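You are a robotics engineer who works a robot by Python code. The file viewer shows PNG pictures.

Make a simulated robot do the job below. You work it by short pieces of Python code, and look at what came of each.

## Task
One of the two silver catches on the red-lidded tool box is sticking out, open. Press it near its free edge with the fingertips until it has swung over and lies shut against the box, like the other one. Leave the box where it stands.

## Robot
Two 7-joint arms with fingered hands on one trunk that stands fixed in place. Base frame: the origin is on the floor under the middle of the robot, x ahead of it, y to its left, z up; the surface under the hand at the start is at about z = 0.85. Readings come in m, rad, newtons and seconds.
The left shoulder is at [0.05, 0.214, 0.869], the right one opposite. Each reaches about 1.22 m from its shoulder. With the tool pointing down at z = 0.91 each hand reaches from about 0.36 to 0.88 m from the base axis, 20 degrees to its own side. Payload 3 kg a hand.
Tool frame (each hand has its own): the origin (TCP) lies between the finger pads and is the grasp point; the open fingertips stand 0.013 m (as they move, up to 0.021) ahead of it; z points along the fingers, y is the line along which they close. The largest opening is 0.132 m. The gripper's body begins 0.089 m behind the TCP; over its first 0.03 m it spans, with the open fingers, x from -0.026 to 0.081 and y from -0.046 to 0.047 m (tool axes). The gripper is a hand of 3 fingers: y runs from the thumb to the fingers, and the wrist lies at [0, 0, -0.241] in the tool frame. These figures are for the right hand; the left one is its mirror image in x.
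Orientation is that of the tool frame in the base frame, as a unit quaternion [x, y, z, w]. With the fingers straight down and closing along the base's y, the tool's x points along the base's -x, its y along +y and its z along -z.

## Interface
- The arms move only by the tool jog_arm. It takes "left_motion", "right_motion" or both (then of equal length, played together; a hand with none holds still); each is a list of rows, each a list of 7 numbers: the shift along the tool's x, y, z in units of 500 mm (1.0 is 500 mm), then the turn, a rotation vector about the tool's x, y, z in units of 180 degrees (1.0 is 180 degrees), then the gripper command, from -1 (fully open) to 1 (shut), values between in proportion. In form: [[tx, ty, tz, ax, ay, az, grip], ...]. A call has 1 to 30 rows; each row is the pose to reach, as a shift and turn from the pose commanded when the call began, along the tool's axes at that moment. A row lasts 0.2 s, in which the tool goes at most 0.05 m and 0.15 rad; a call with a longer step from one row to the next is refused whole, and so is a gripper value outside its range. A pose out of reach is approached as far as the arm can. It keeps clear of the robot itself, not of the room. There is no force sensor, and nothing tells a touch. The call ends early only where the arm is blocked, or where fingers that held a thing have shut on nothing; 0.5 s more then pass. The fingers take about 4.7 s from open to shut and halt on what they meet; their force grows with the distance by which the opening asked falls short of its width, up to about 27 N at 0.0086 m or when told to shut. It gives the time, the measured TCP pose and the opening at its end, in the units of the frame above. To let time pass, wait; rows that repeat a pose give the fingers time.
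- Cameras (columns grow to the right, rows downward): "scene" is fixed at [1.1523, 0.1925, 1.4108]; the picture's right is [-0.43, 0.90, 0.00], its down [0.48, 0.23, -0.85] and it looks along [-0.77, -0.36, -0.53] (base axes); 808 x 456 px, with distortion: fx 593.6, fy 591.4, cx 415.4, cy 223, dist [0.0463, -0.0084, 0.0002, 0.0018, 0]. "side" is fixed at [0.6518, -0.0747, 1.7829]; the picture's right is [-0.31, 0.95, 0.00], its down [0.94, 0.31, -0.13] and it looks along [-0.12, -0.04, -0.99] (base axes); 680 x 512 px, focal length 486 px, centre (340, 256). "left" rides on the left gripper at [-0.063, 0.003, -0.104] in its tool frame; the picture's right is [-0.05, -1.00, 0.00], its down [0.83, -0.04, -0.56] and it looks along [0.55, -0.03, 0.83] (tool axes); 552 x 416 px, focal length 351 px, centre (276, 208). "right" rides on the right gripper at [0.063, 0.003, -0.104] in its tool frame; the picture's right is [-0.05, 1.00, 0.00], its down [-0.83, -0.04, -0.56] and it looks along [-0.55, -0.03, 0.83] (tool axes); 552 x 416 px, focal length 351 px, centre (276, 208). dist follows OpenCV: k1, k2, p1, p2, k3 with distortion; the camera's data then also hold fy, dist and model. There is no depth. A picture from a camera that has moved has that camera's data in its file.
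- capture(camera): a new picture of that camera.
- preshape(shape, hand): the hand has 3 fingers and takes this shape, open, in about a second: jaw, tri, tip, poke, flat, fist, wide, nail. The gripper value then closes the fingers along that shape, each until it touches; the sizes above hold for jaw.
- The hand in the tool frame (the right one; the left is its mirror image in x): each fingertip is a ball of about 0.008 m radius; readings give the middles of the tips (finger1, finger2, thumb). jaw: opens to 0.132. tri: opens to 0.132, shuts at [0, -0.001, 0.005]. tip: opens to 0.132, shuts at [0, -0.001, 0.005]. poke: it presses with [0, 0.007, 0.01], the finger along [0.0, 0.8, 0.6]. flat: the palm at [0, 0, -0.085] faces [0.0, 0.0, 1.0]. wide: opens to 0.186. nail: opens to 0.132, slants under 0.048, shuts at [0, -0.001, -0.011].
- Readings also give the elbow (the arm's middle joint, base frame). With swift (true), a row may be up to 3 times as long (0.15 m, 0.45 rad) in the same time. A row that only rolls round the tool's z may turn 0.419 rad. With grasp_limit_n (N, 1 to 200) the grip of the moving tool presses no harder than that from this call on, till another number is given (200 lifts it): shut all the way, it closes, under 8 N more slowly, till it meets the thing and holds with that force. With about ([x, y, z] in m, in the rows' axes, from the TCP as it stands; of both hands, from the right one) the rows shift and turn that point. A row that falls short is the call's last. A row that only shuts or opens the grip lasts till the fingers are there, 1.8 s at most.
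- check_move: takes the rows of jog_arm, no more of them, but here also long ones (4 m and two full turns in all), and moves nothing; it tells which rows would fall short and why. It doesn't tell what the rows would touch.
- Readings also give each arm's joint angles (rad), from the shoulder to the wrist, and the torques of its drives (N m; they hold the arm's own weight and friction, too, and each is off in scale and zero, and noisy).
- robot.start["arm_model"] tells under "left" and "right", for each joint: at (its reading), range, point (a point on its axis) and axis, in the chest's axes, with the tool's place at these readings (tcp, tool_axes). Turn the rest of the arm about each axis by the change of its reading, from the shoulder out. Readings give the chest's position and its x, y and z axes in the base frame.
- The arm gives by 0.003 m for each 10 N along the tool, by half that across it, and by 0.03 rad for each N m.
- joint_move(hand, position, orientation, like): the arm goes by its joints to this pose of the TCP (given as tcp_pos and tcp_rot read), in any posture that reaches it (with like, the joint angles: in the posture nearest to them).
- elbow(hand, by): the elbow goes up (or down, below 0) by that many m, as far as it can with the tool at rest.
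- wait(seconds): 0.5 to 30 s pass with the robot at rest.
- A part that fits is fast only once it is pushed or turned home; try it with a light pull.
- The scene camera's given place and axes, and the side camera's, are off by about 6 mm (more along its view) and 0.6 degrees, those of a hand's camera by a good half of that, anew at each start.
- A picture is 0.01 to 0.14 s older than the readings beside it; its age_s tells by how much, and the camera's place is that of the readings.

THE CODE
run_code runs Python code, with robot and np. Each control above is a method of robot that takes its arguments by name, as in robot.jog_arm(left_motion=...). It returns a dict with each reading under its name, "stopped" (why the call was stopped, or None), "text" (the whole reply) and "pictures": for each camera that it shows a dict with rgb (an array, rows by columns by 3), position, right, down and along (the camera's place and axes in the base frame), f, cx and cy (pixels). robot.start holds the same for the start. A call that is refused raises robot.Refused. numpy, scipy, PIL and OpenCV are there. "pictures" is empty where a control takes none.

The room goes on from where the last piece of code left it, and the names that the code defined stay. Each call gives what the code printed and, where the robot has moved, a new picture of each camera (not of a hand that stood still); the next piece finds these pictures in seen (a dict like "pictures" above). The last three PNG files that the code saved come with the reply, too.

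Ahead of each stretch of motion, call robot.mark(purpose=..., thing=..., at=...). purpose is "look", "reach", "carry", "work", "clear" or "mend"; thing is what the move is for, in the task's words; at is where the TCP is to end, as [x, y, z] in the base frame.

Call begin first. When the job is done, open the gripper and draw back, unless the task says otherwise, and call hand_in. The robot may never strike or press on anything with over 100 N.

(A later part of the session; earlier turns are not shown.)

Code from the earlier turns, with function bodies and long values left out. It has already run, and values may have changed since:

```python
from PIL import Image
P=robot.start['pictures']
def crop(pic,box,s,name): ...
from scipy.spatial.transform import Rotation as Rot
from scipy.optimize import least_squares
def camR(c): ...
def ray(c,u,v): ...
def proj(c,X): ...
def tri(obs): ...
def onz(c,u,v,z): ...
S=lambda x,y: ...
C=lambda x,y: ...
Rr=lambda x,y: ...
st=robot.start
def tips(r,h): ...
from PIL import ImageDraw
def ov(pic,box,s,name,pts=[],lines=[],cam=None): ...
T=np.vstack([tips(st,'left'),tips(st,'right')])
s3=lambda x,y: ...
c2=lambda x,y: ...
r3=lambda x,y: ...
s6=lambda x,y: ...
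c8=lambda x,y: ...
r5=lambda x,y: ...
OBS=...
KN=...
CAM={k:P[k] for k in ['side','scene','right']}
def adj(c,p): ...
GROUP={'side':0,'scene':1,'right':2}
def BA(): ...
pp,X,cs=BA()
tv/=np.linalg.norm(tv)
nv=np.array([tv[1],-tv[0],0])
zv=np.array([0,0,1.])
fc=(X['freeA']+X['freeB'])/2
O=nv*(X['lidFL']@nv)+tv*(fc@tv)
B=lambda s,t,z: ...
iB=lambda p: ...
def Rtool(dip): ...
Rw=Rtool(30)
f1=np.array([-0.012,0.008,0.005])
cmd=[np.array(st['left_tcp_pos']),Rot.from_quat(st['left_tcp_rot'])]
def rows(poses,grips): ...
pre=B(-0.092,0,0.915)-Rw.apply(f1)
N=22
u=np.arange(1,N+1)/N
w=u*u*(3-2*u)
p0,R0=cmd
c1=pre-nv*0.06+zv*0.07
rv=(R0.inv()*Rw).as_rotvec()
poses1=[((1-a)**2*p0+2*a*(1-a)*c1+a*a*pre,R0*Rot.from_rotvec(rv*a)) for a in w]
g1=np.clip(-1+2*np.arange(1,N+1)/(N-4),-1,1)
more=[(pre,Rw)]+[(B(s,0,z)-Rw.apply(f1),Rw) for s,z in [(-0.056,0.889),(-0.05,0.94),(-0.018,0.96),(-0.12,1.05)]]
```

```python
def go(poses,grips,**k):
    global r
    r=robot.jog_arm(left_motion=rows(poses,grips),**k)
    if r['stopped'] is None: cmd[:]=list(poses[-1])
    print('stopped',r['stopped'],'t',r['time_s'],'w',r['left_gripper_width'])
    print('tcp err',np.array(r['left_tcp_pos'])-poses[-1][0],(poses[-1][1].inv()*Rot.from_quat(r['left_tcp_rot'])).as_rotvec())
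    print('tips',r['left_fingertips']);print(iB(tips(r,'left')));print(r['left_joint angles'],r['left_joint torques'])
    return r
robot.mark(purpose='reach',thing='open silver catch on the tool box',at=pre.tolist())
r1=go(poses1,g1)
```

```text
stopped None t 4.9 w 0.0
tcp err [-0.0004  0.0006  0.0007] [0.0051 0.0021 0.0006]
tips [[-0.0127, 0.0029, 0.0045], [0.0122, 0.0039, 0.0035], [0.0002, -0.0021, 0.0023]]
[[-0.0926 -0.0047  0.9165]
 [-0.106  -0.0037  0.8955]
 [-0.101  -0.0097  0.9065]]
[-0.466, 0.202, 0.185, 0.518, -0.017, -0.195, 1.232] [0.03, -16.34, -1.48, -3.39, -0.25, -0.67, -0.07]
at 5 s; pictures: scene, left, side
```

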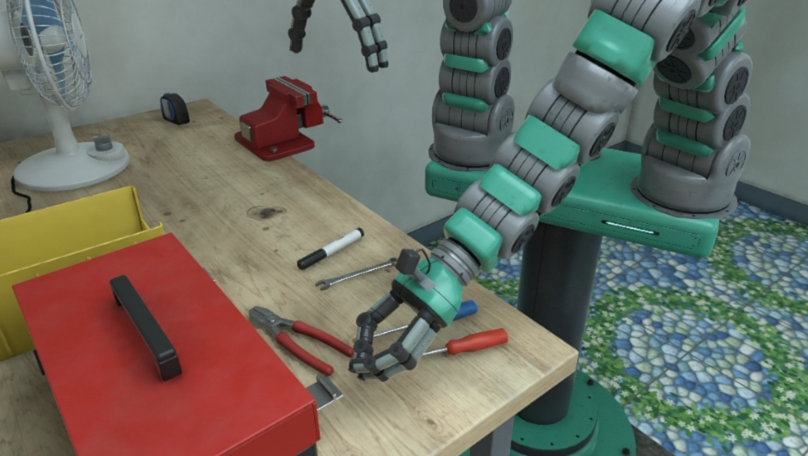

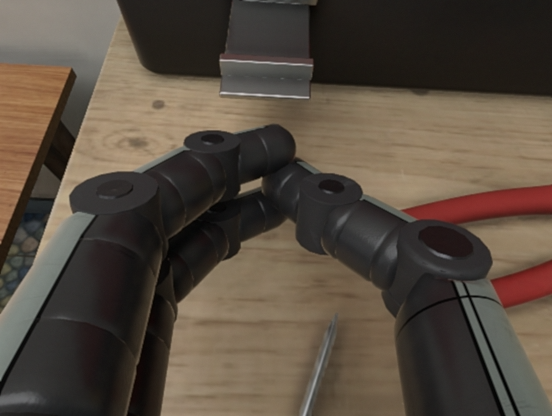

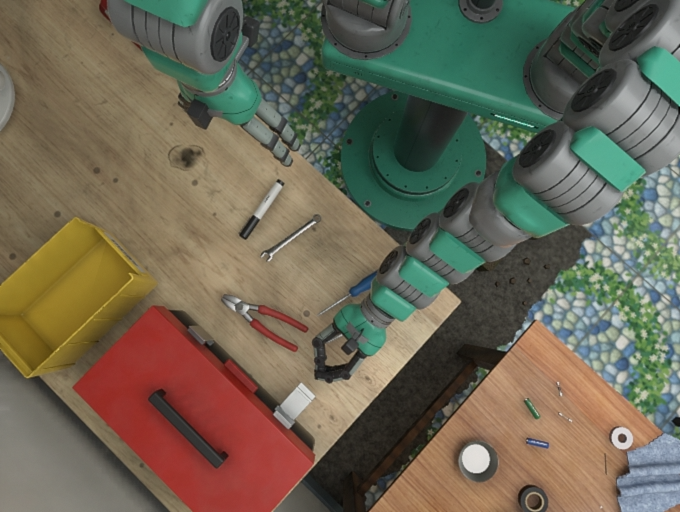

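```python
P1=dict(seen)
T1=tips(r1,'left')
pts=np.vstack([T1]+[X[n] for n in ['freeA','freeB','hingeA','hingeB','redtip','plier','keepA','keepB']])
ov(P1['left'],(150,0,400,250),4,'a.png',pts)
ov(P1['scene'],(290,270,470,430),6,'b.png',pts,cam=cs['scene'])
ov(P1['side'],(250,300,400,450),7,'c.png',pts,cam=cs['side'])
```

```text
at 5 s; pictures: a.png, b.png, c.png
```

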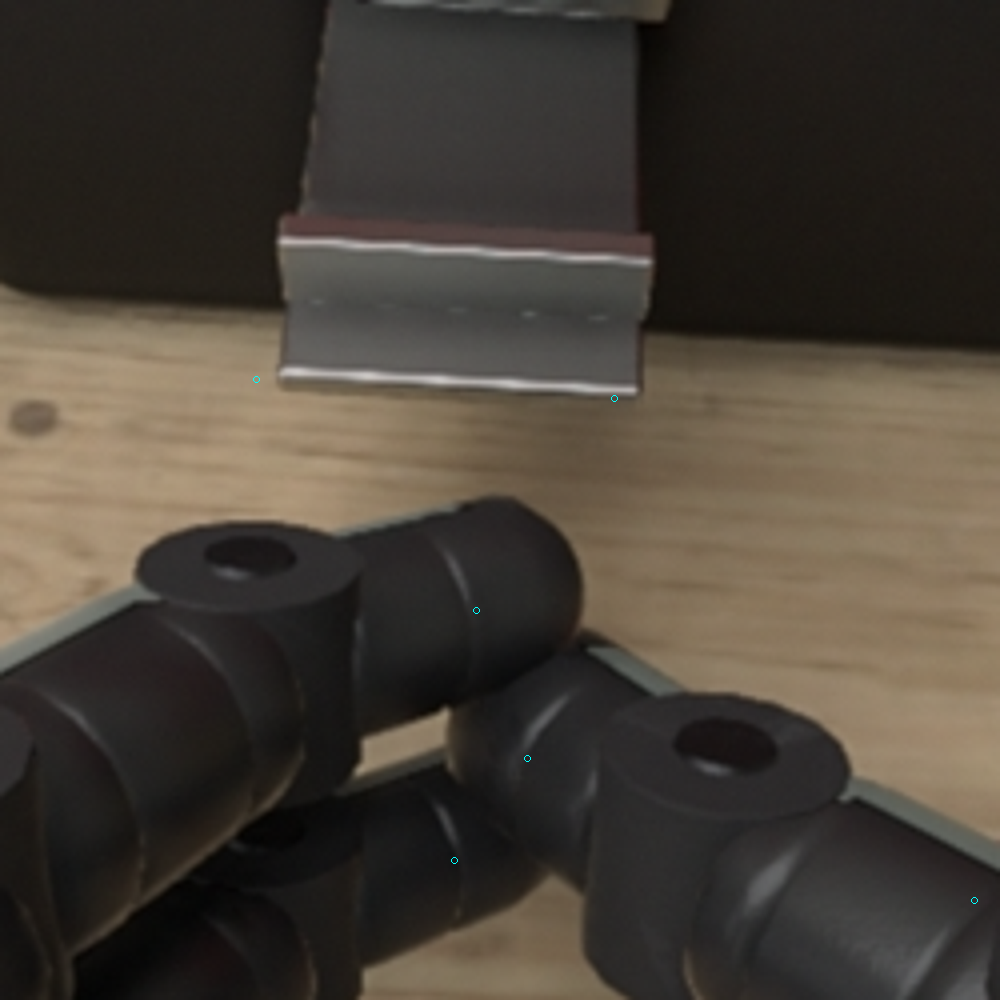

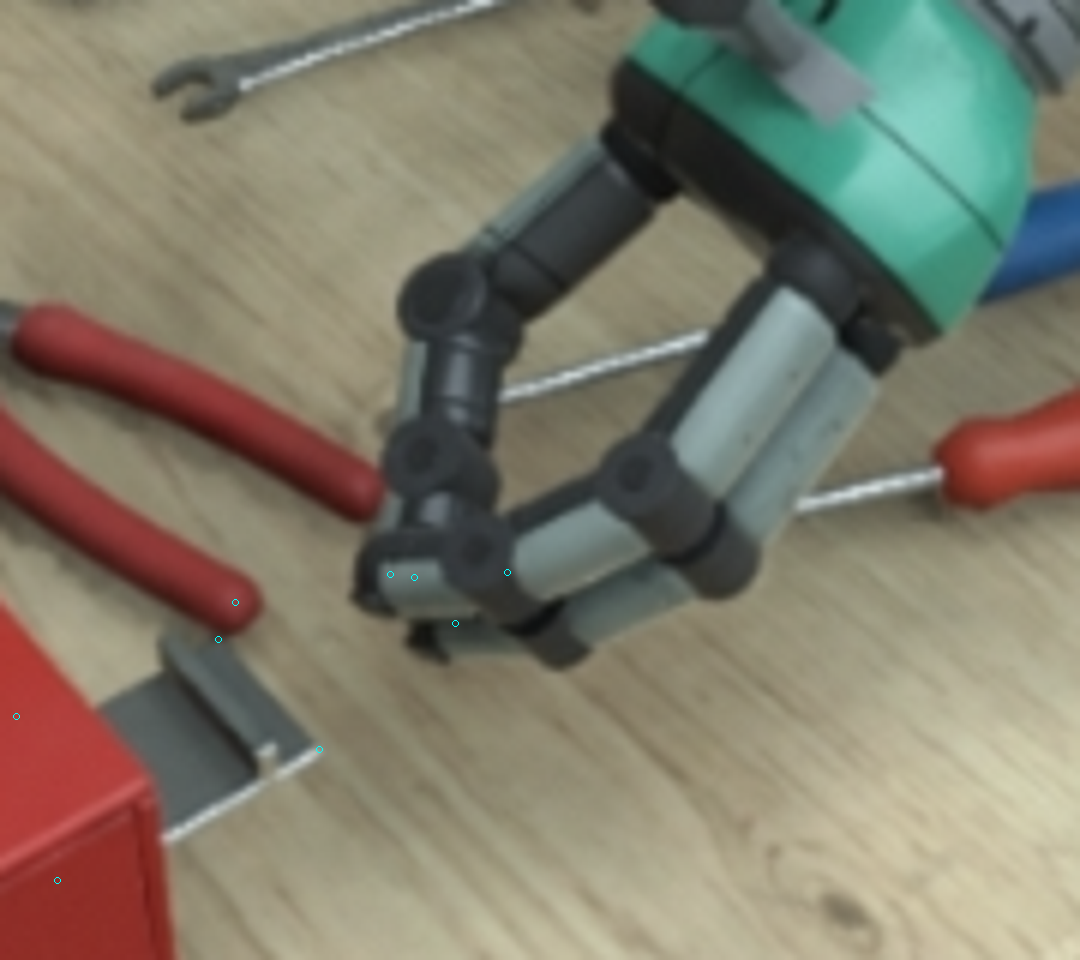

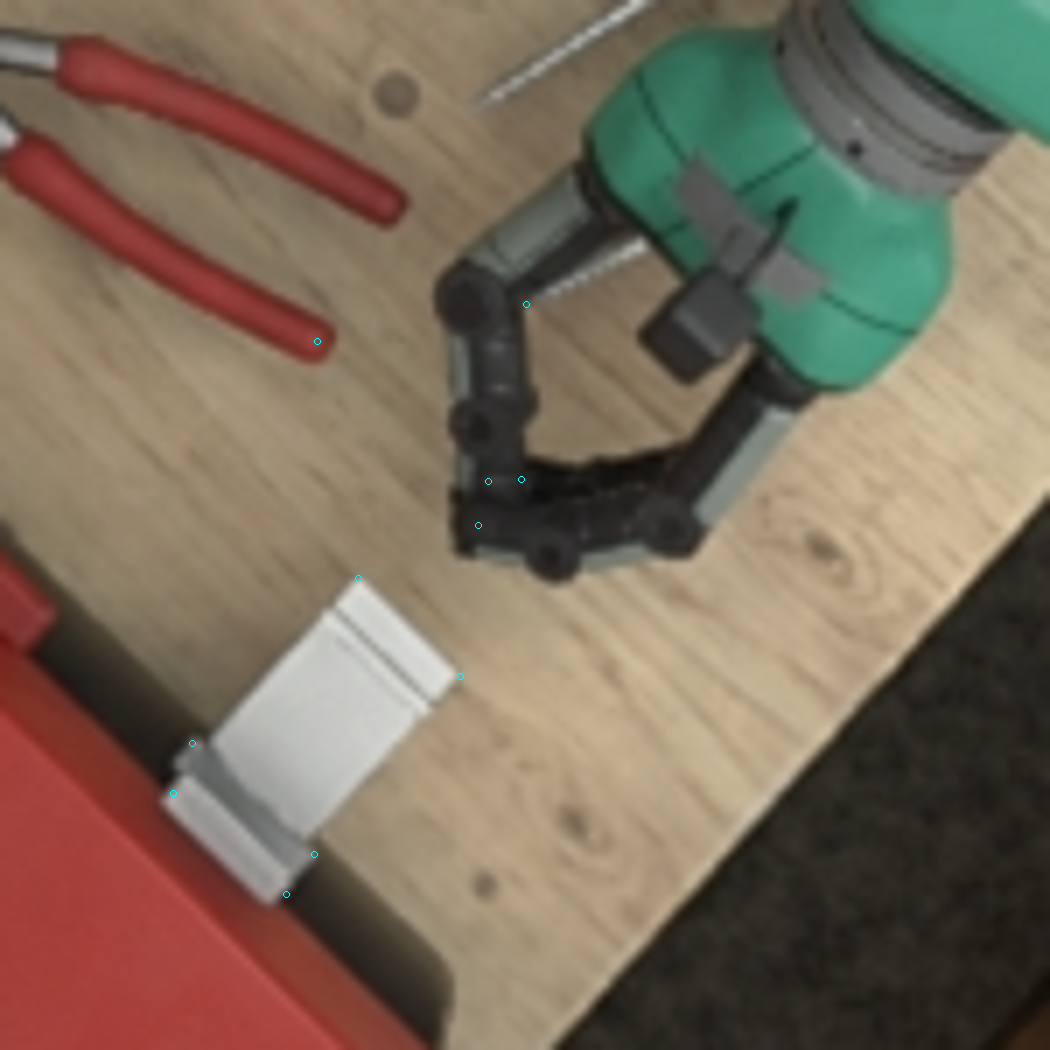

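```python
from scipy.interpolate import CubicSpline
f1=np.array([-0.0125,0.003,0.0045])
cur=iB(cmd[0]+cmd[1].apply(f1));print(cur)
H=np.array([-0.006,0.913])
def arc(th,rr=0.047):
    a=np.radians(th);return H+rr*np.array([-np.cos(a),np.sin(a)])+0.013*np.array([-np.sin(a),-np.cos(a)])
pose=lambda s,z,t=-0.003:(B(s,t,z)-Rw.apply(f1),Rw)
way=[(-0.088,0.910),(-0.080,0.900),(-0.070,0.893),(-0.061,0.891),(-0.055,0.894)]
way+=[tuple(arc(t)) for t in [2,12,23,34,45,55,64,72,79,84,88,90]]
poses2=[pose(s,z,t) for (s,z),t in zip(way,np.interp(np.arange(len(way)),[-1,3],[cur[1],-0.003]))]
robot.mark(purpose='work',thing='open silver catch on the tool box',at=poses2[-1][0].tolist())
r2=go(poses2,[1]*len(poses2))
```

```text
[-0.0922 -0.005   0.9157]
stopped None t 8.9 w 0.0
tcp err [-0.0007  0.0006  0.0001] [0.0051 0.0021 0.0006]
tips [[-0.0123, 0.004, 0.0051], [0.0119, 0.0059, 0.0049], [-0.0003, -0.0032, 0.0025]]
[[-0.0195 -0.0018  0.9596]
 [-0.0318  0.0001  0.9387]
 [-0.0278 -0.009   0.9505]]
[-0.504, 0.227, 0.152, 0.429, 0.021, -0.105, 1.288] [-0.74, -19.2, -2.37, -7.69, -0.21, -1.97, -0.13]
at 9 s; pictures: scene, left, side
```

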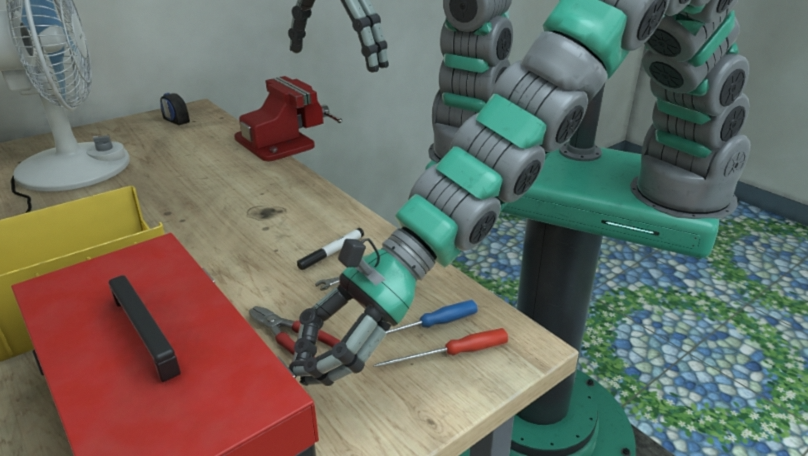

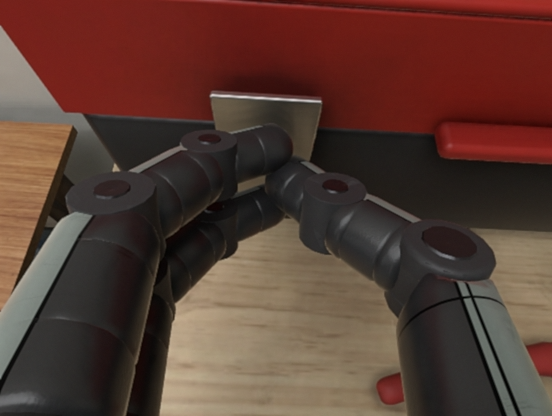

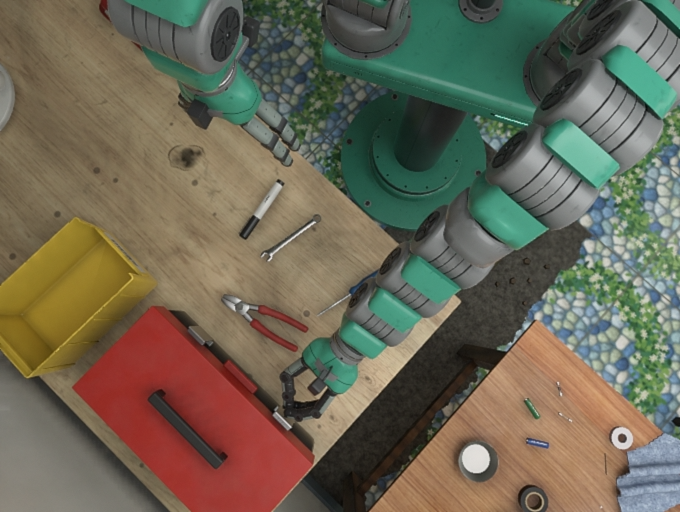

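```python
P2=dict(seen)
P2['right']=robot.capture(camera='right')['pictures']['right']
def pair(a,b,box,s,name):
    ims=[Image.fromarray(p['rgb']).crop(box) for p in (a,b)]
    w,h=ims[0].size;o=Image.new('RGB',(w*s,2*h*s))
    for i,im in enumerate(ims):o.paste(im.resize((w*s,h*s),Image.BICUBIC),(0,i*h*s))
    o.save(name)
crop(P2['side'],(170,300,340,480),6,'a.png')
crop(P2['scene'],(260,340,380,456),8,'b.png')
pair(P['right'],P2['right'],(260,240,480,360),5,'c.png')
```

```text
at 9 s; pictures: a.png, b.png, c.png
```

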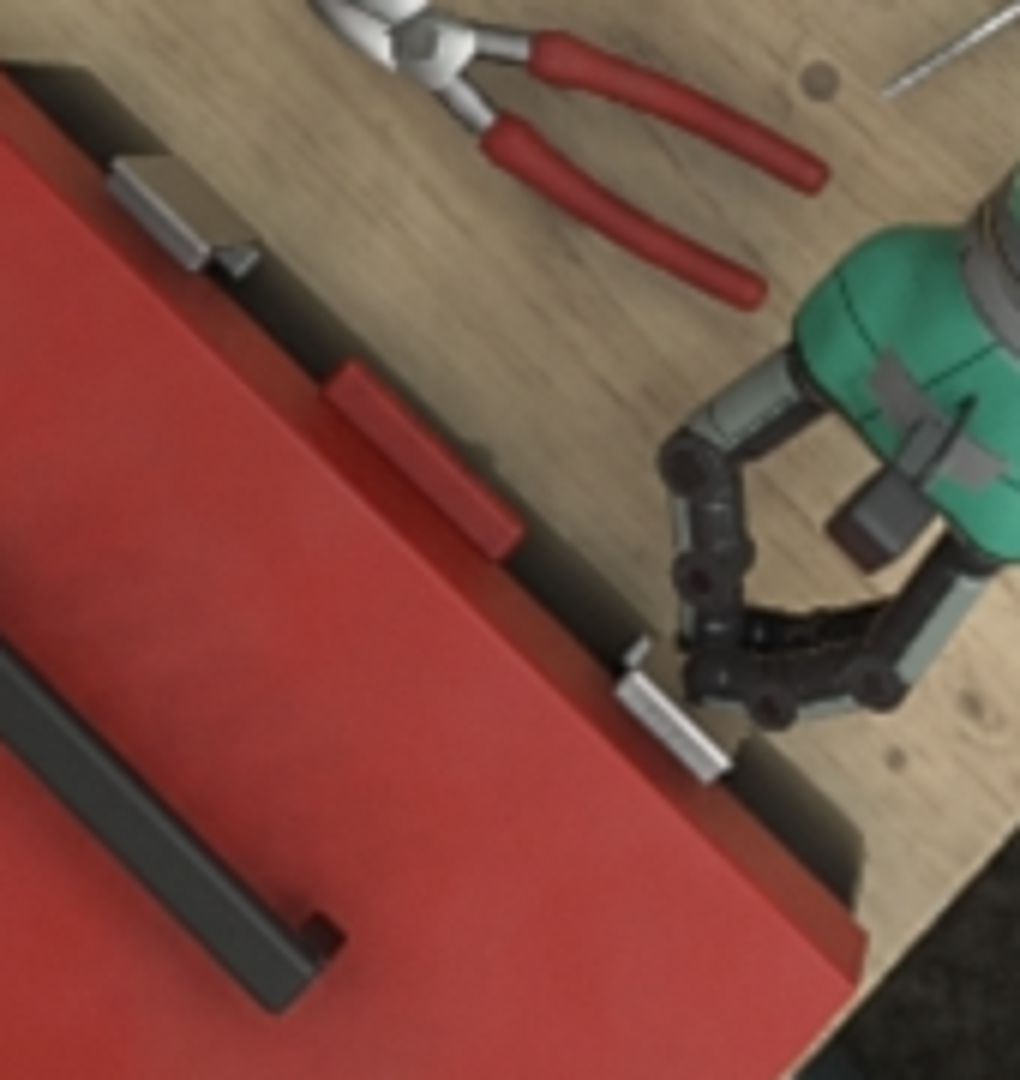

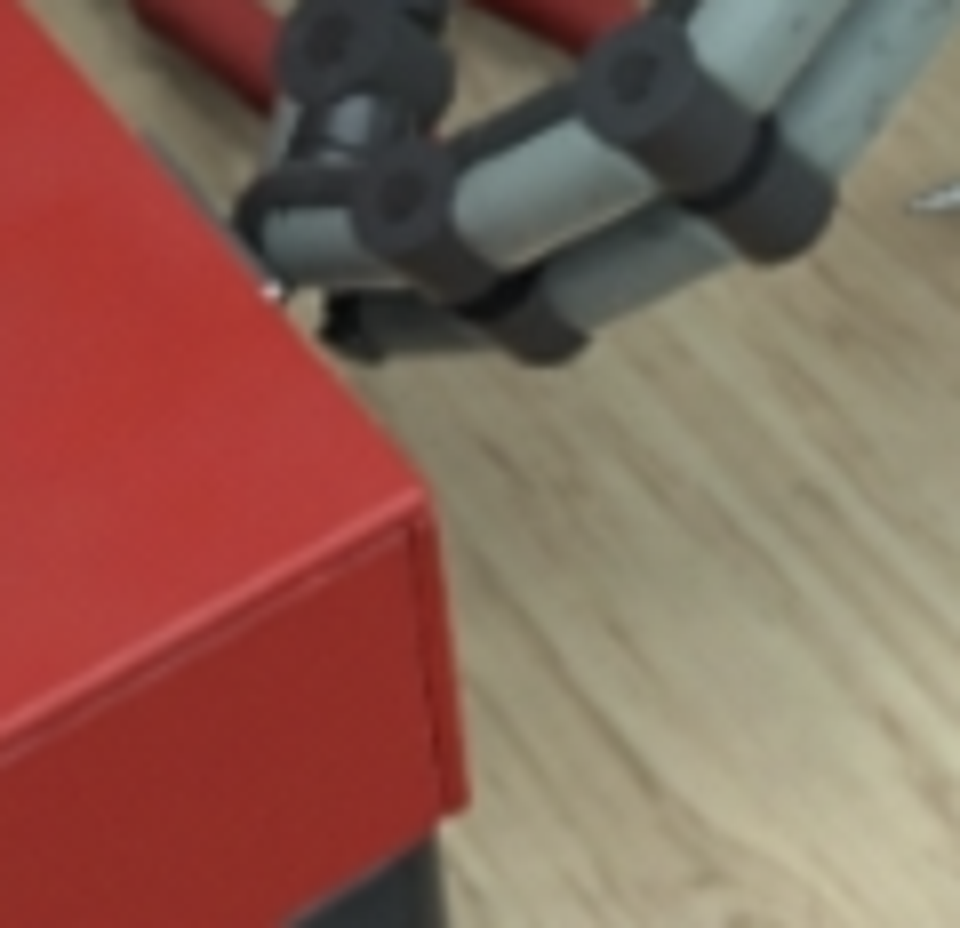

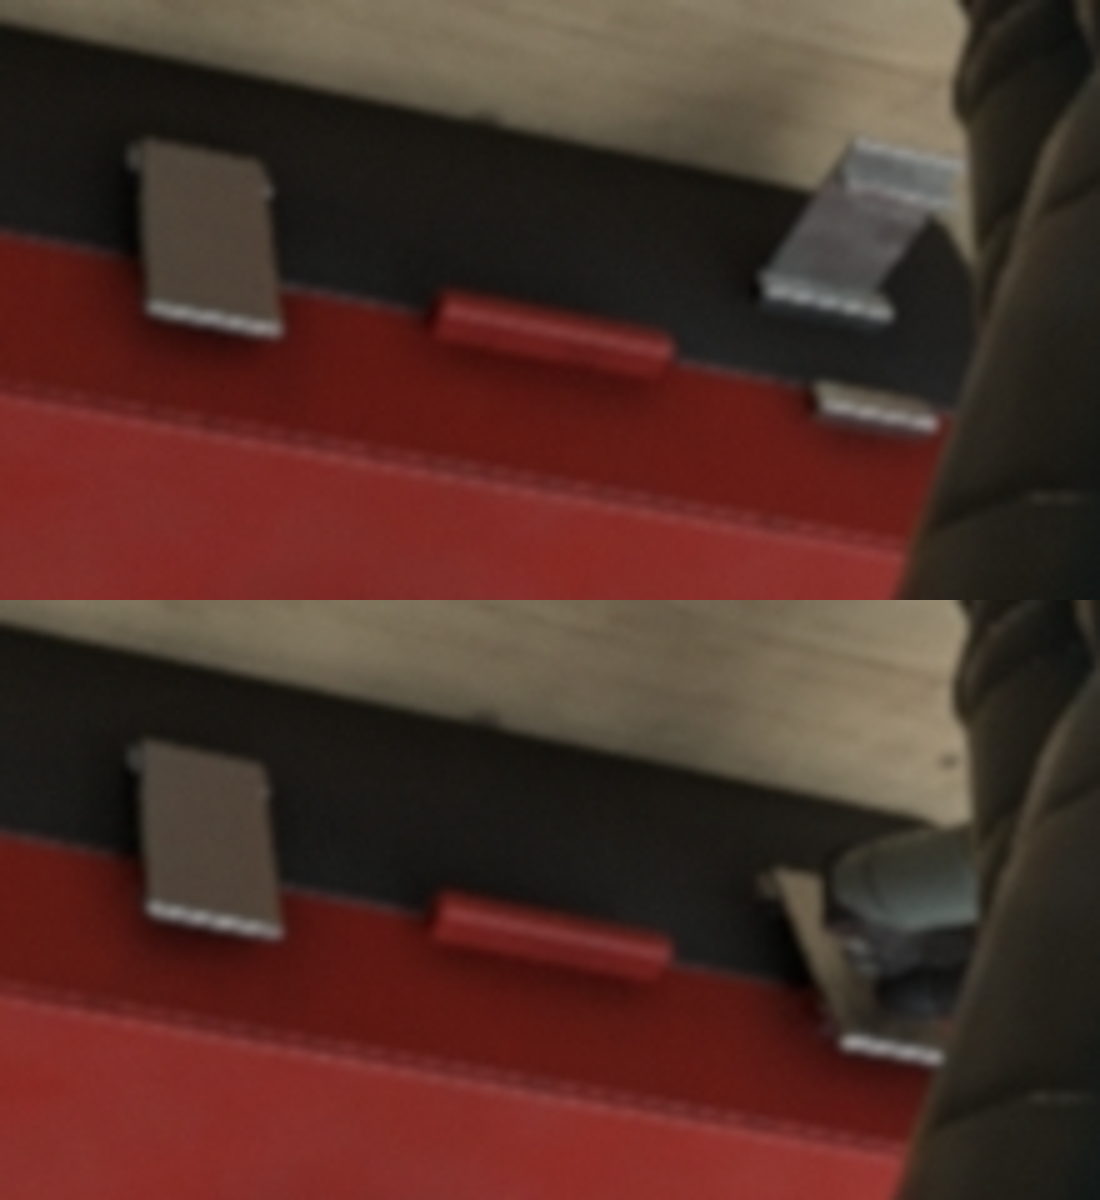

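```python
Z=lambda o,z:iB(onz(cs[o[0]],o[1],o[2],z))
print('lid corner',Z(c8(440,480),.9976),Z(c8(425,487),.9976),Z(s6(857,982),.9976))
print('other top',Z(s6(122,157),.971),Z(s6(213,247),.971))
print('this top',Z(s6(637,671),.971),Z(s6(731,766),.971))
# in the right camera: intersect with z of the shut top edge
print(Z(r5(148,307),.972),Z(r5(281,332),.972),Z(r5(843,443),.972),Z(r5(938,457),.972))
print(Z(r5(0,395),.998),Z(r5(890,553),.998))
crop(P2['left'],(150,40,400,240),4,'a.png')
```

```text
lid corner [0.0001 0.0768 0.9976] [0.0019 0.0766 0.9976] [0.0019 0.0773 0.9976]
other top [-0.0123 -0.2168  0.971 ] [-0.012  -0.1811  0.971 ]
this top [-0.0097 -0.0173  0.971 ] [-0.0091  0.0184  0.971 ]
[-0.0095 -0.2176  0.972 ] [-0.0092 -0.1812  0.972 ] [-0.0062 -0.0165  0.972 ] [-0.0075  0.012   0.972 ]
[ 0.0025 -0.2532  0.998 ] [ 0.0038 -0.0075  0.998 ]
at 9 s; pictures: a.png
```

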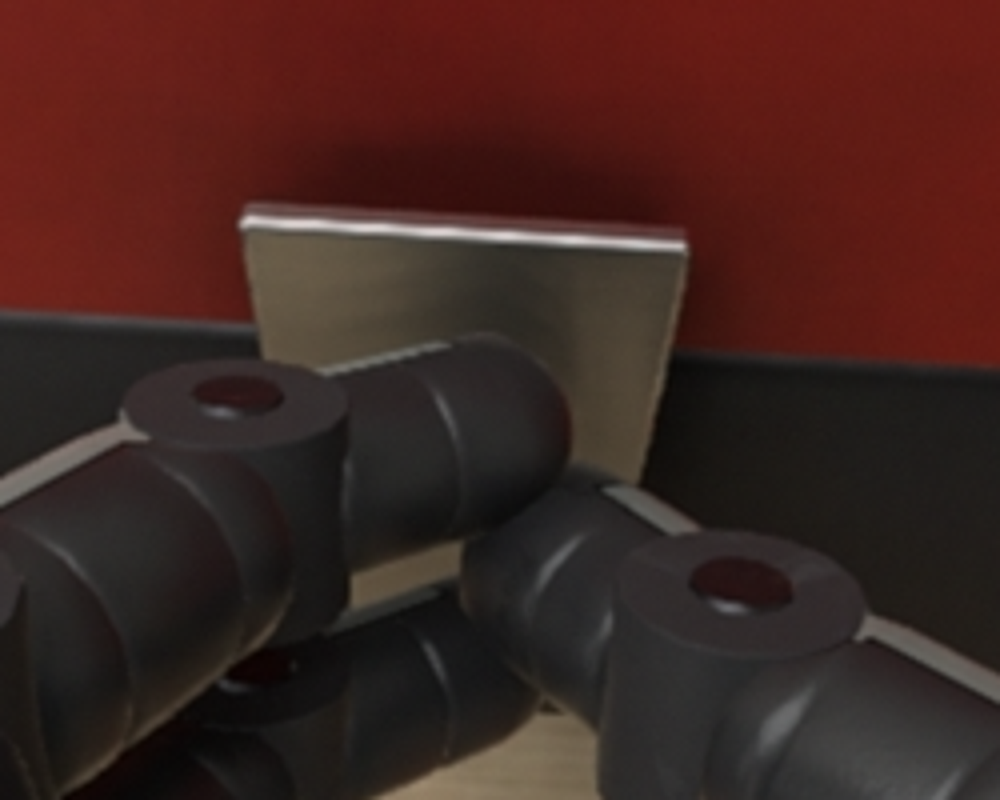

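```python
N=18
u=np.arange(1,N+1)/N; w=0.5*u*u*(3-2*u)+0.5*np.sin(u*np.pi/2)
p0=cmd[0].copy(); c1=p0-nv*0.09+zv*0.03; p1=p0-nv*0.17+zv*0.13
poses3=[((1-a)**2*p0+2*a*(1-a)*c1+a*a*p1,Rw) for a in w]
g3=np.clip(1-2*(np.arange(1,N+1)-2)/(N-5),-1,1)
robot.mark(purpose='clear',thing='silver catch on the tool box',at=p1.tolist())
r3=go(poses3,g3)
P3={k:robot.capture(camera=k)['pictures'][k] for k in ['right','side','scene']}
crop(P3['side'],(170,300,340,480),6,'a.png')
pair(P2['right'],P3['right'],(260,240,480,360),5,'c.png')
```

```text
stopped None t 13.0 w 0.1318
tcp err [-0.0011  0.0015  0.0011] [0.0051 0.0021 0.0006]
tips [[-0.0121, 0.0742, 0.0052], [0.0119, 0.0741, 0.0055], [0.0001, -0.0733, 0.0046]]
[[-0.1899  0.069   1.0902]
 [-0.2017  0.069   1.0693]
 [-0.1972 -0.0784  1.0803]]
[-0.393, 0.04, 0.094, 0.56, 0.126, -0.089, 1.255] [0.34, -10.74, -0.76, -5.12, -0.12, -0.58, -0.12]
at 13 s; pictures: scene, left, side, a.png, c.png
```

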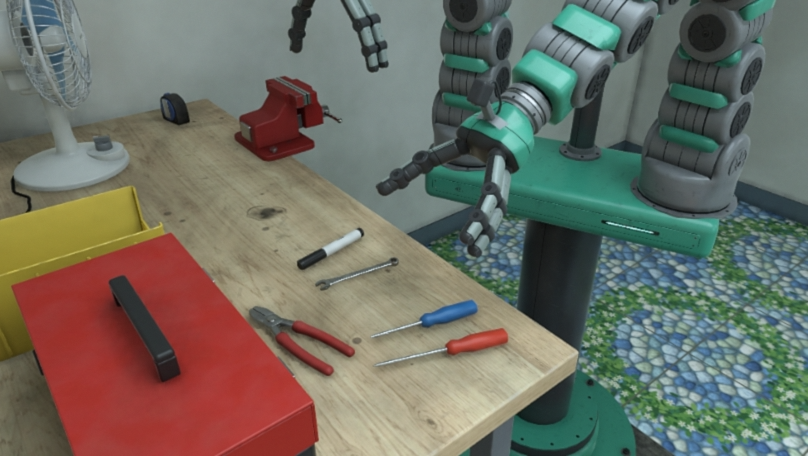

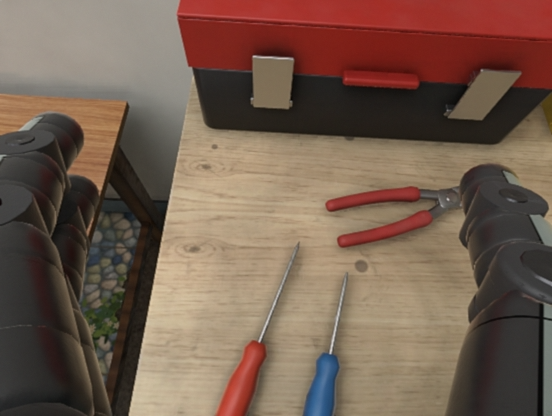

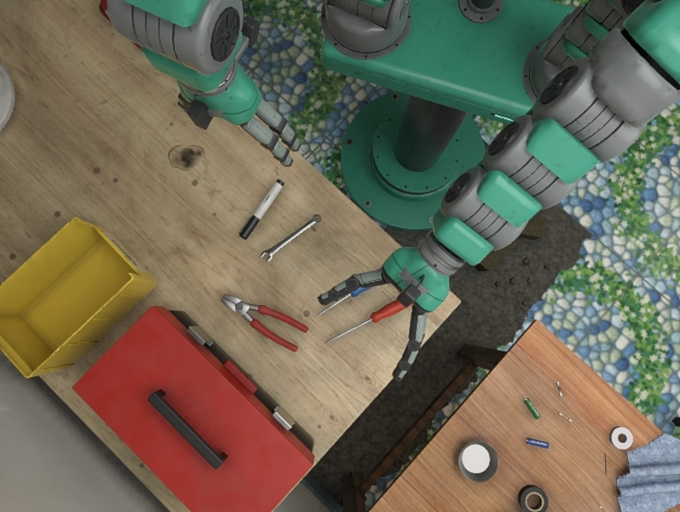

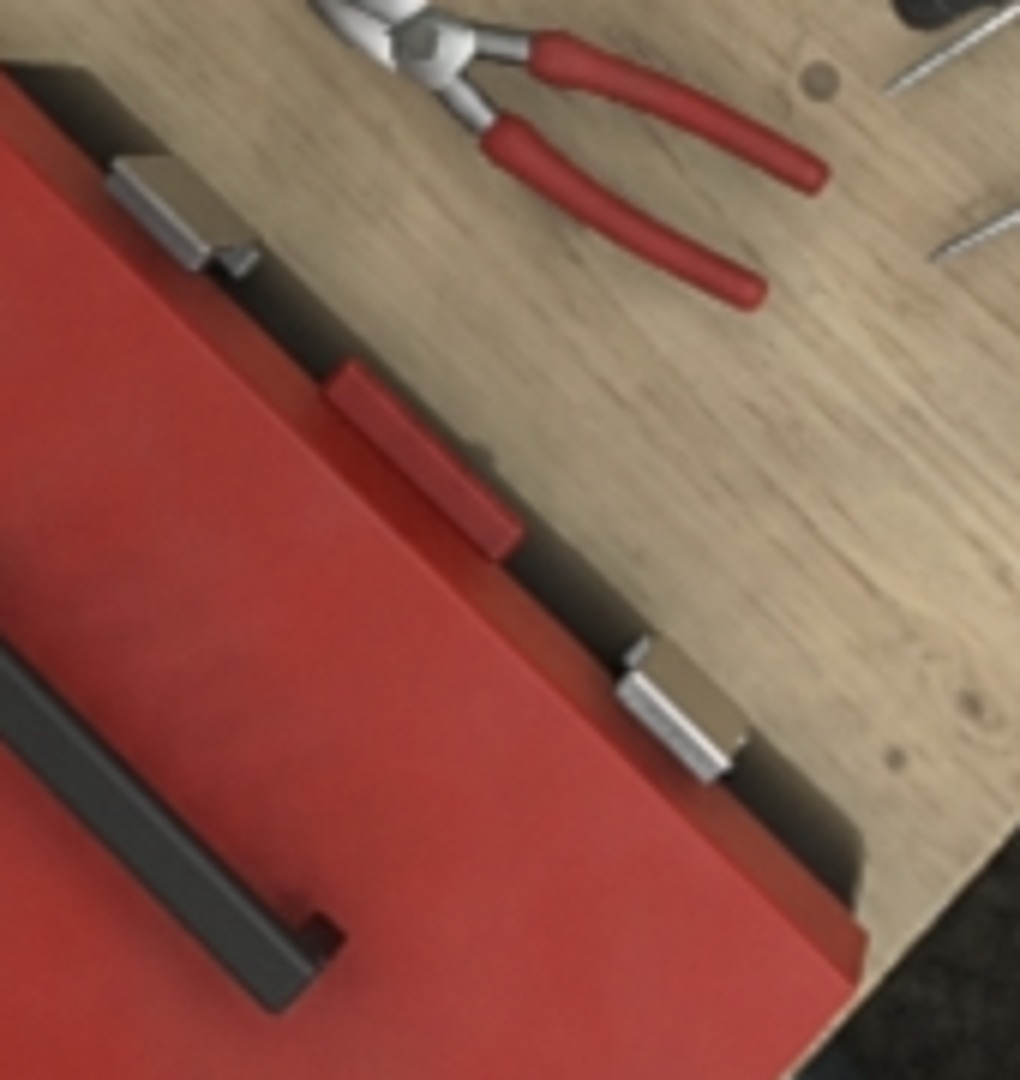

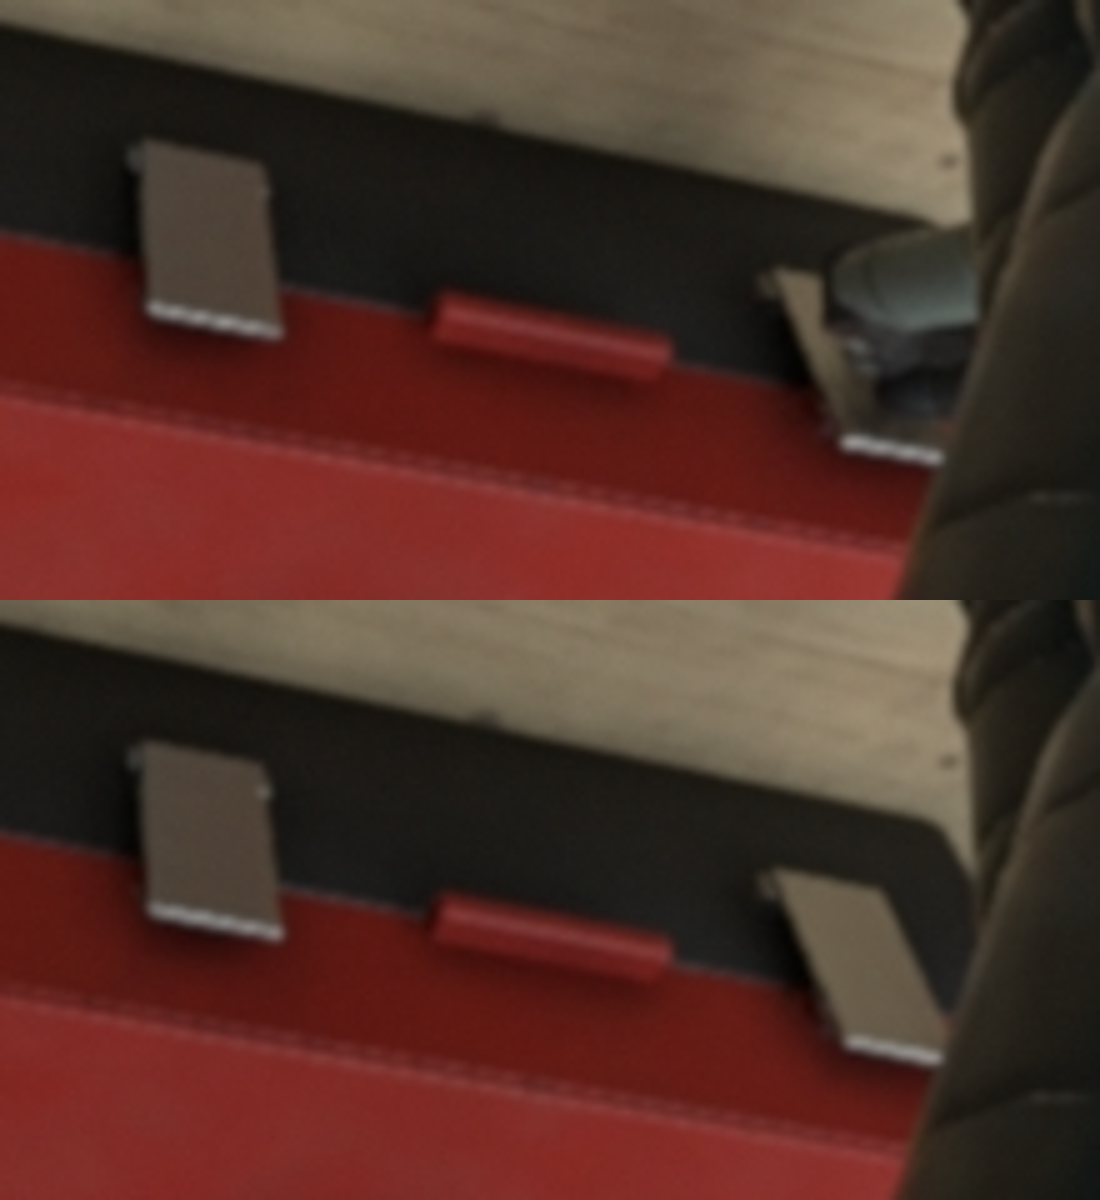

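Request:
hand_in()

```text
Handed in.
```

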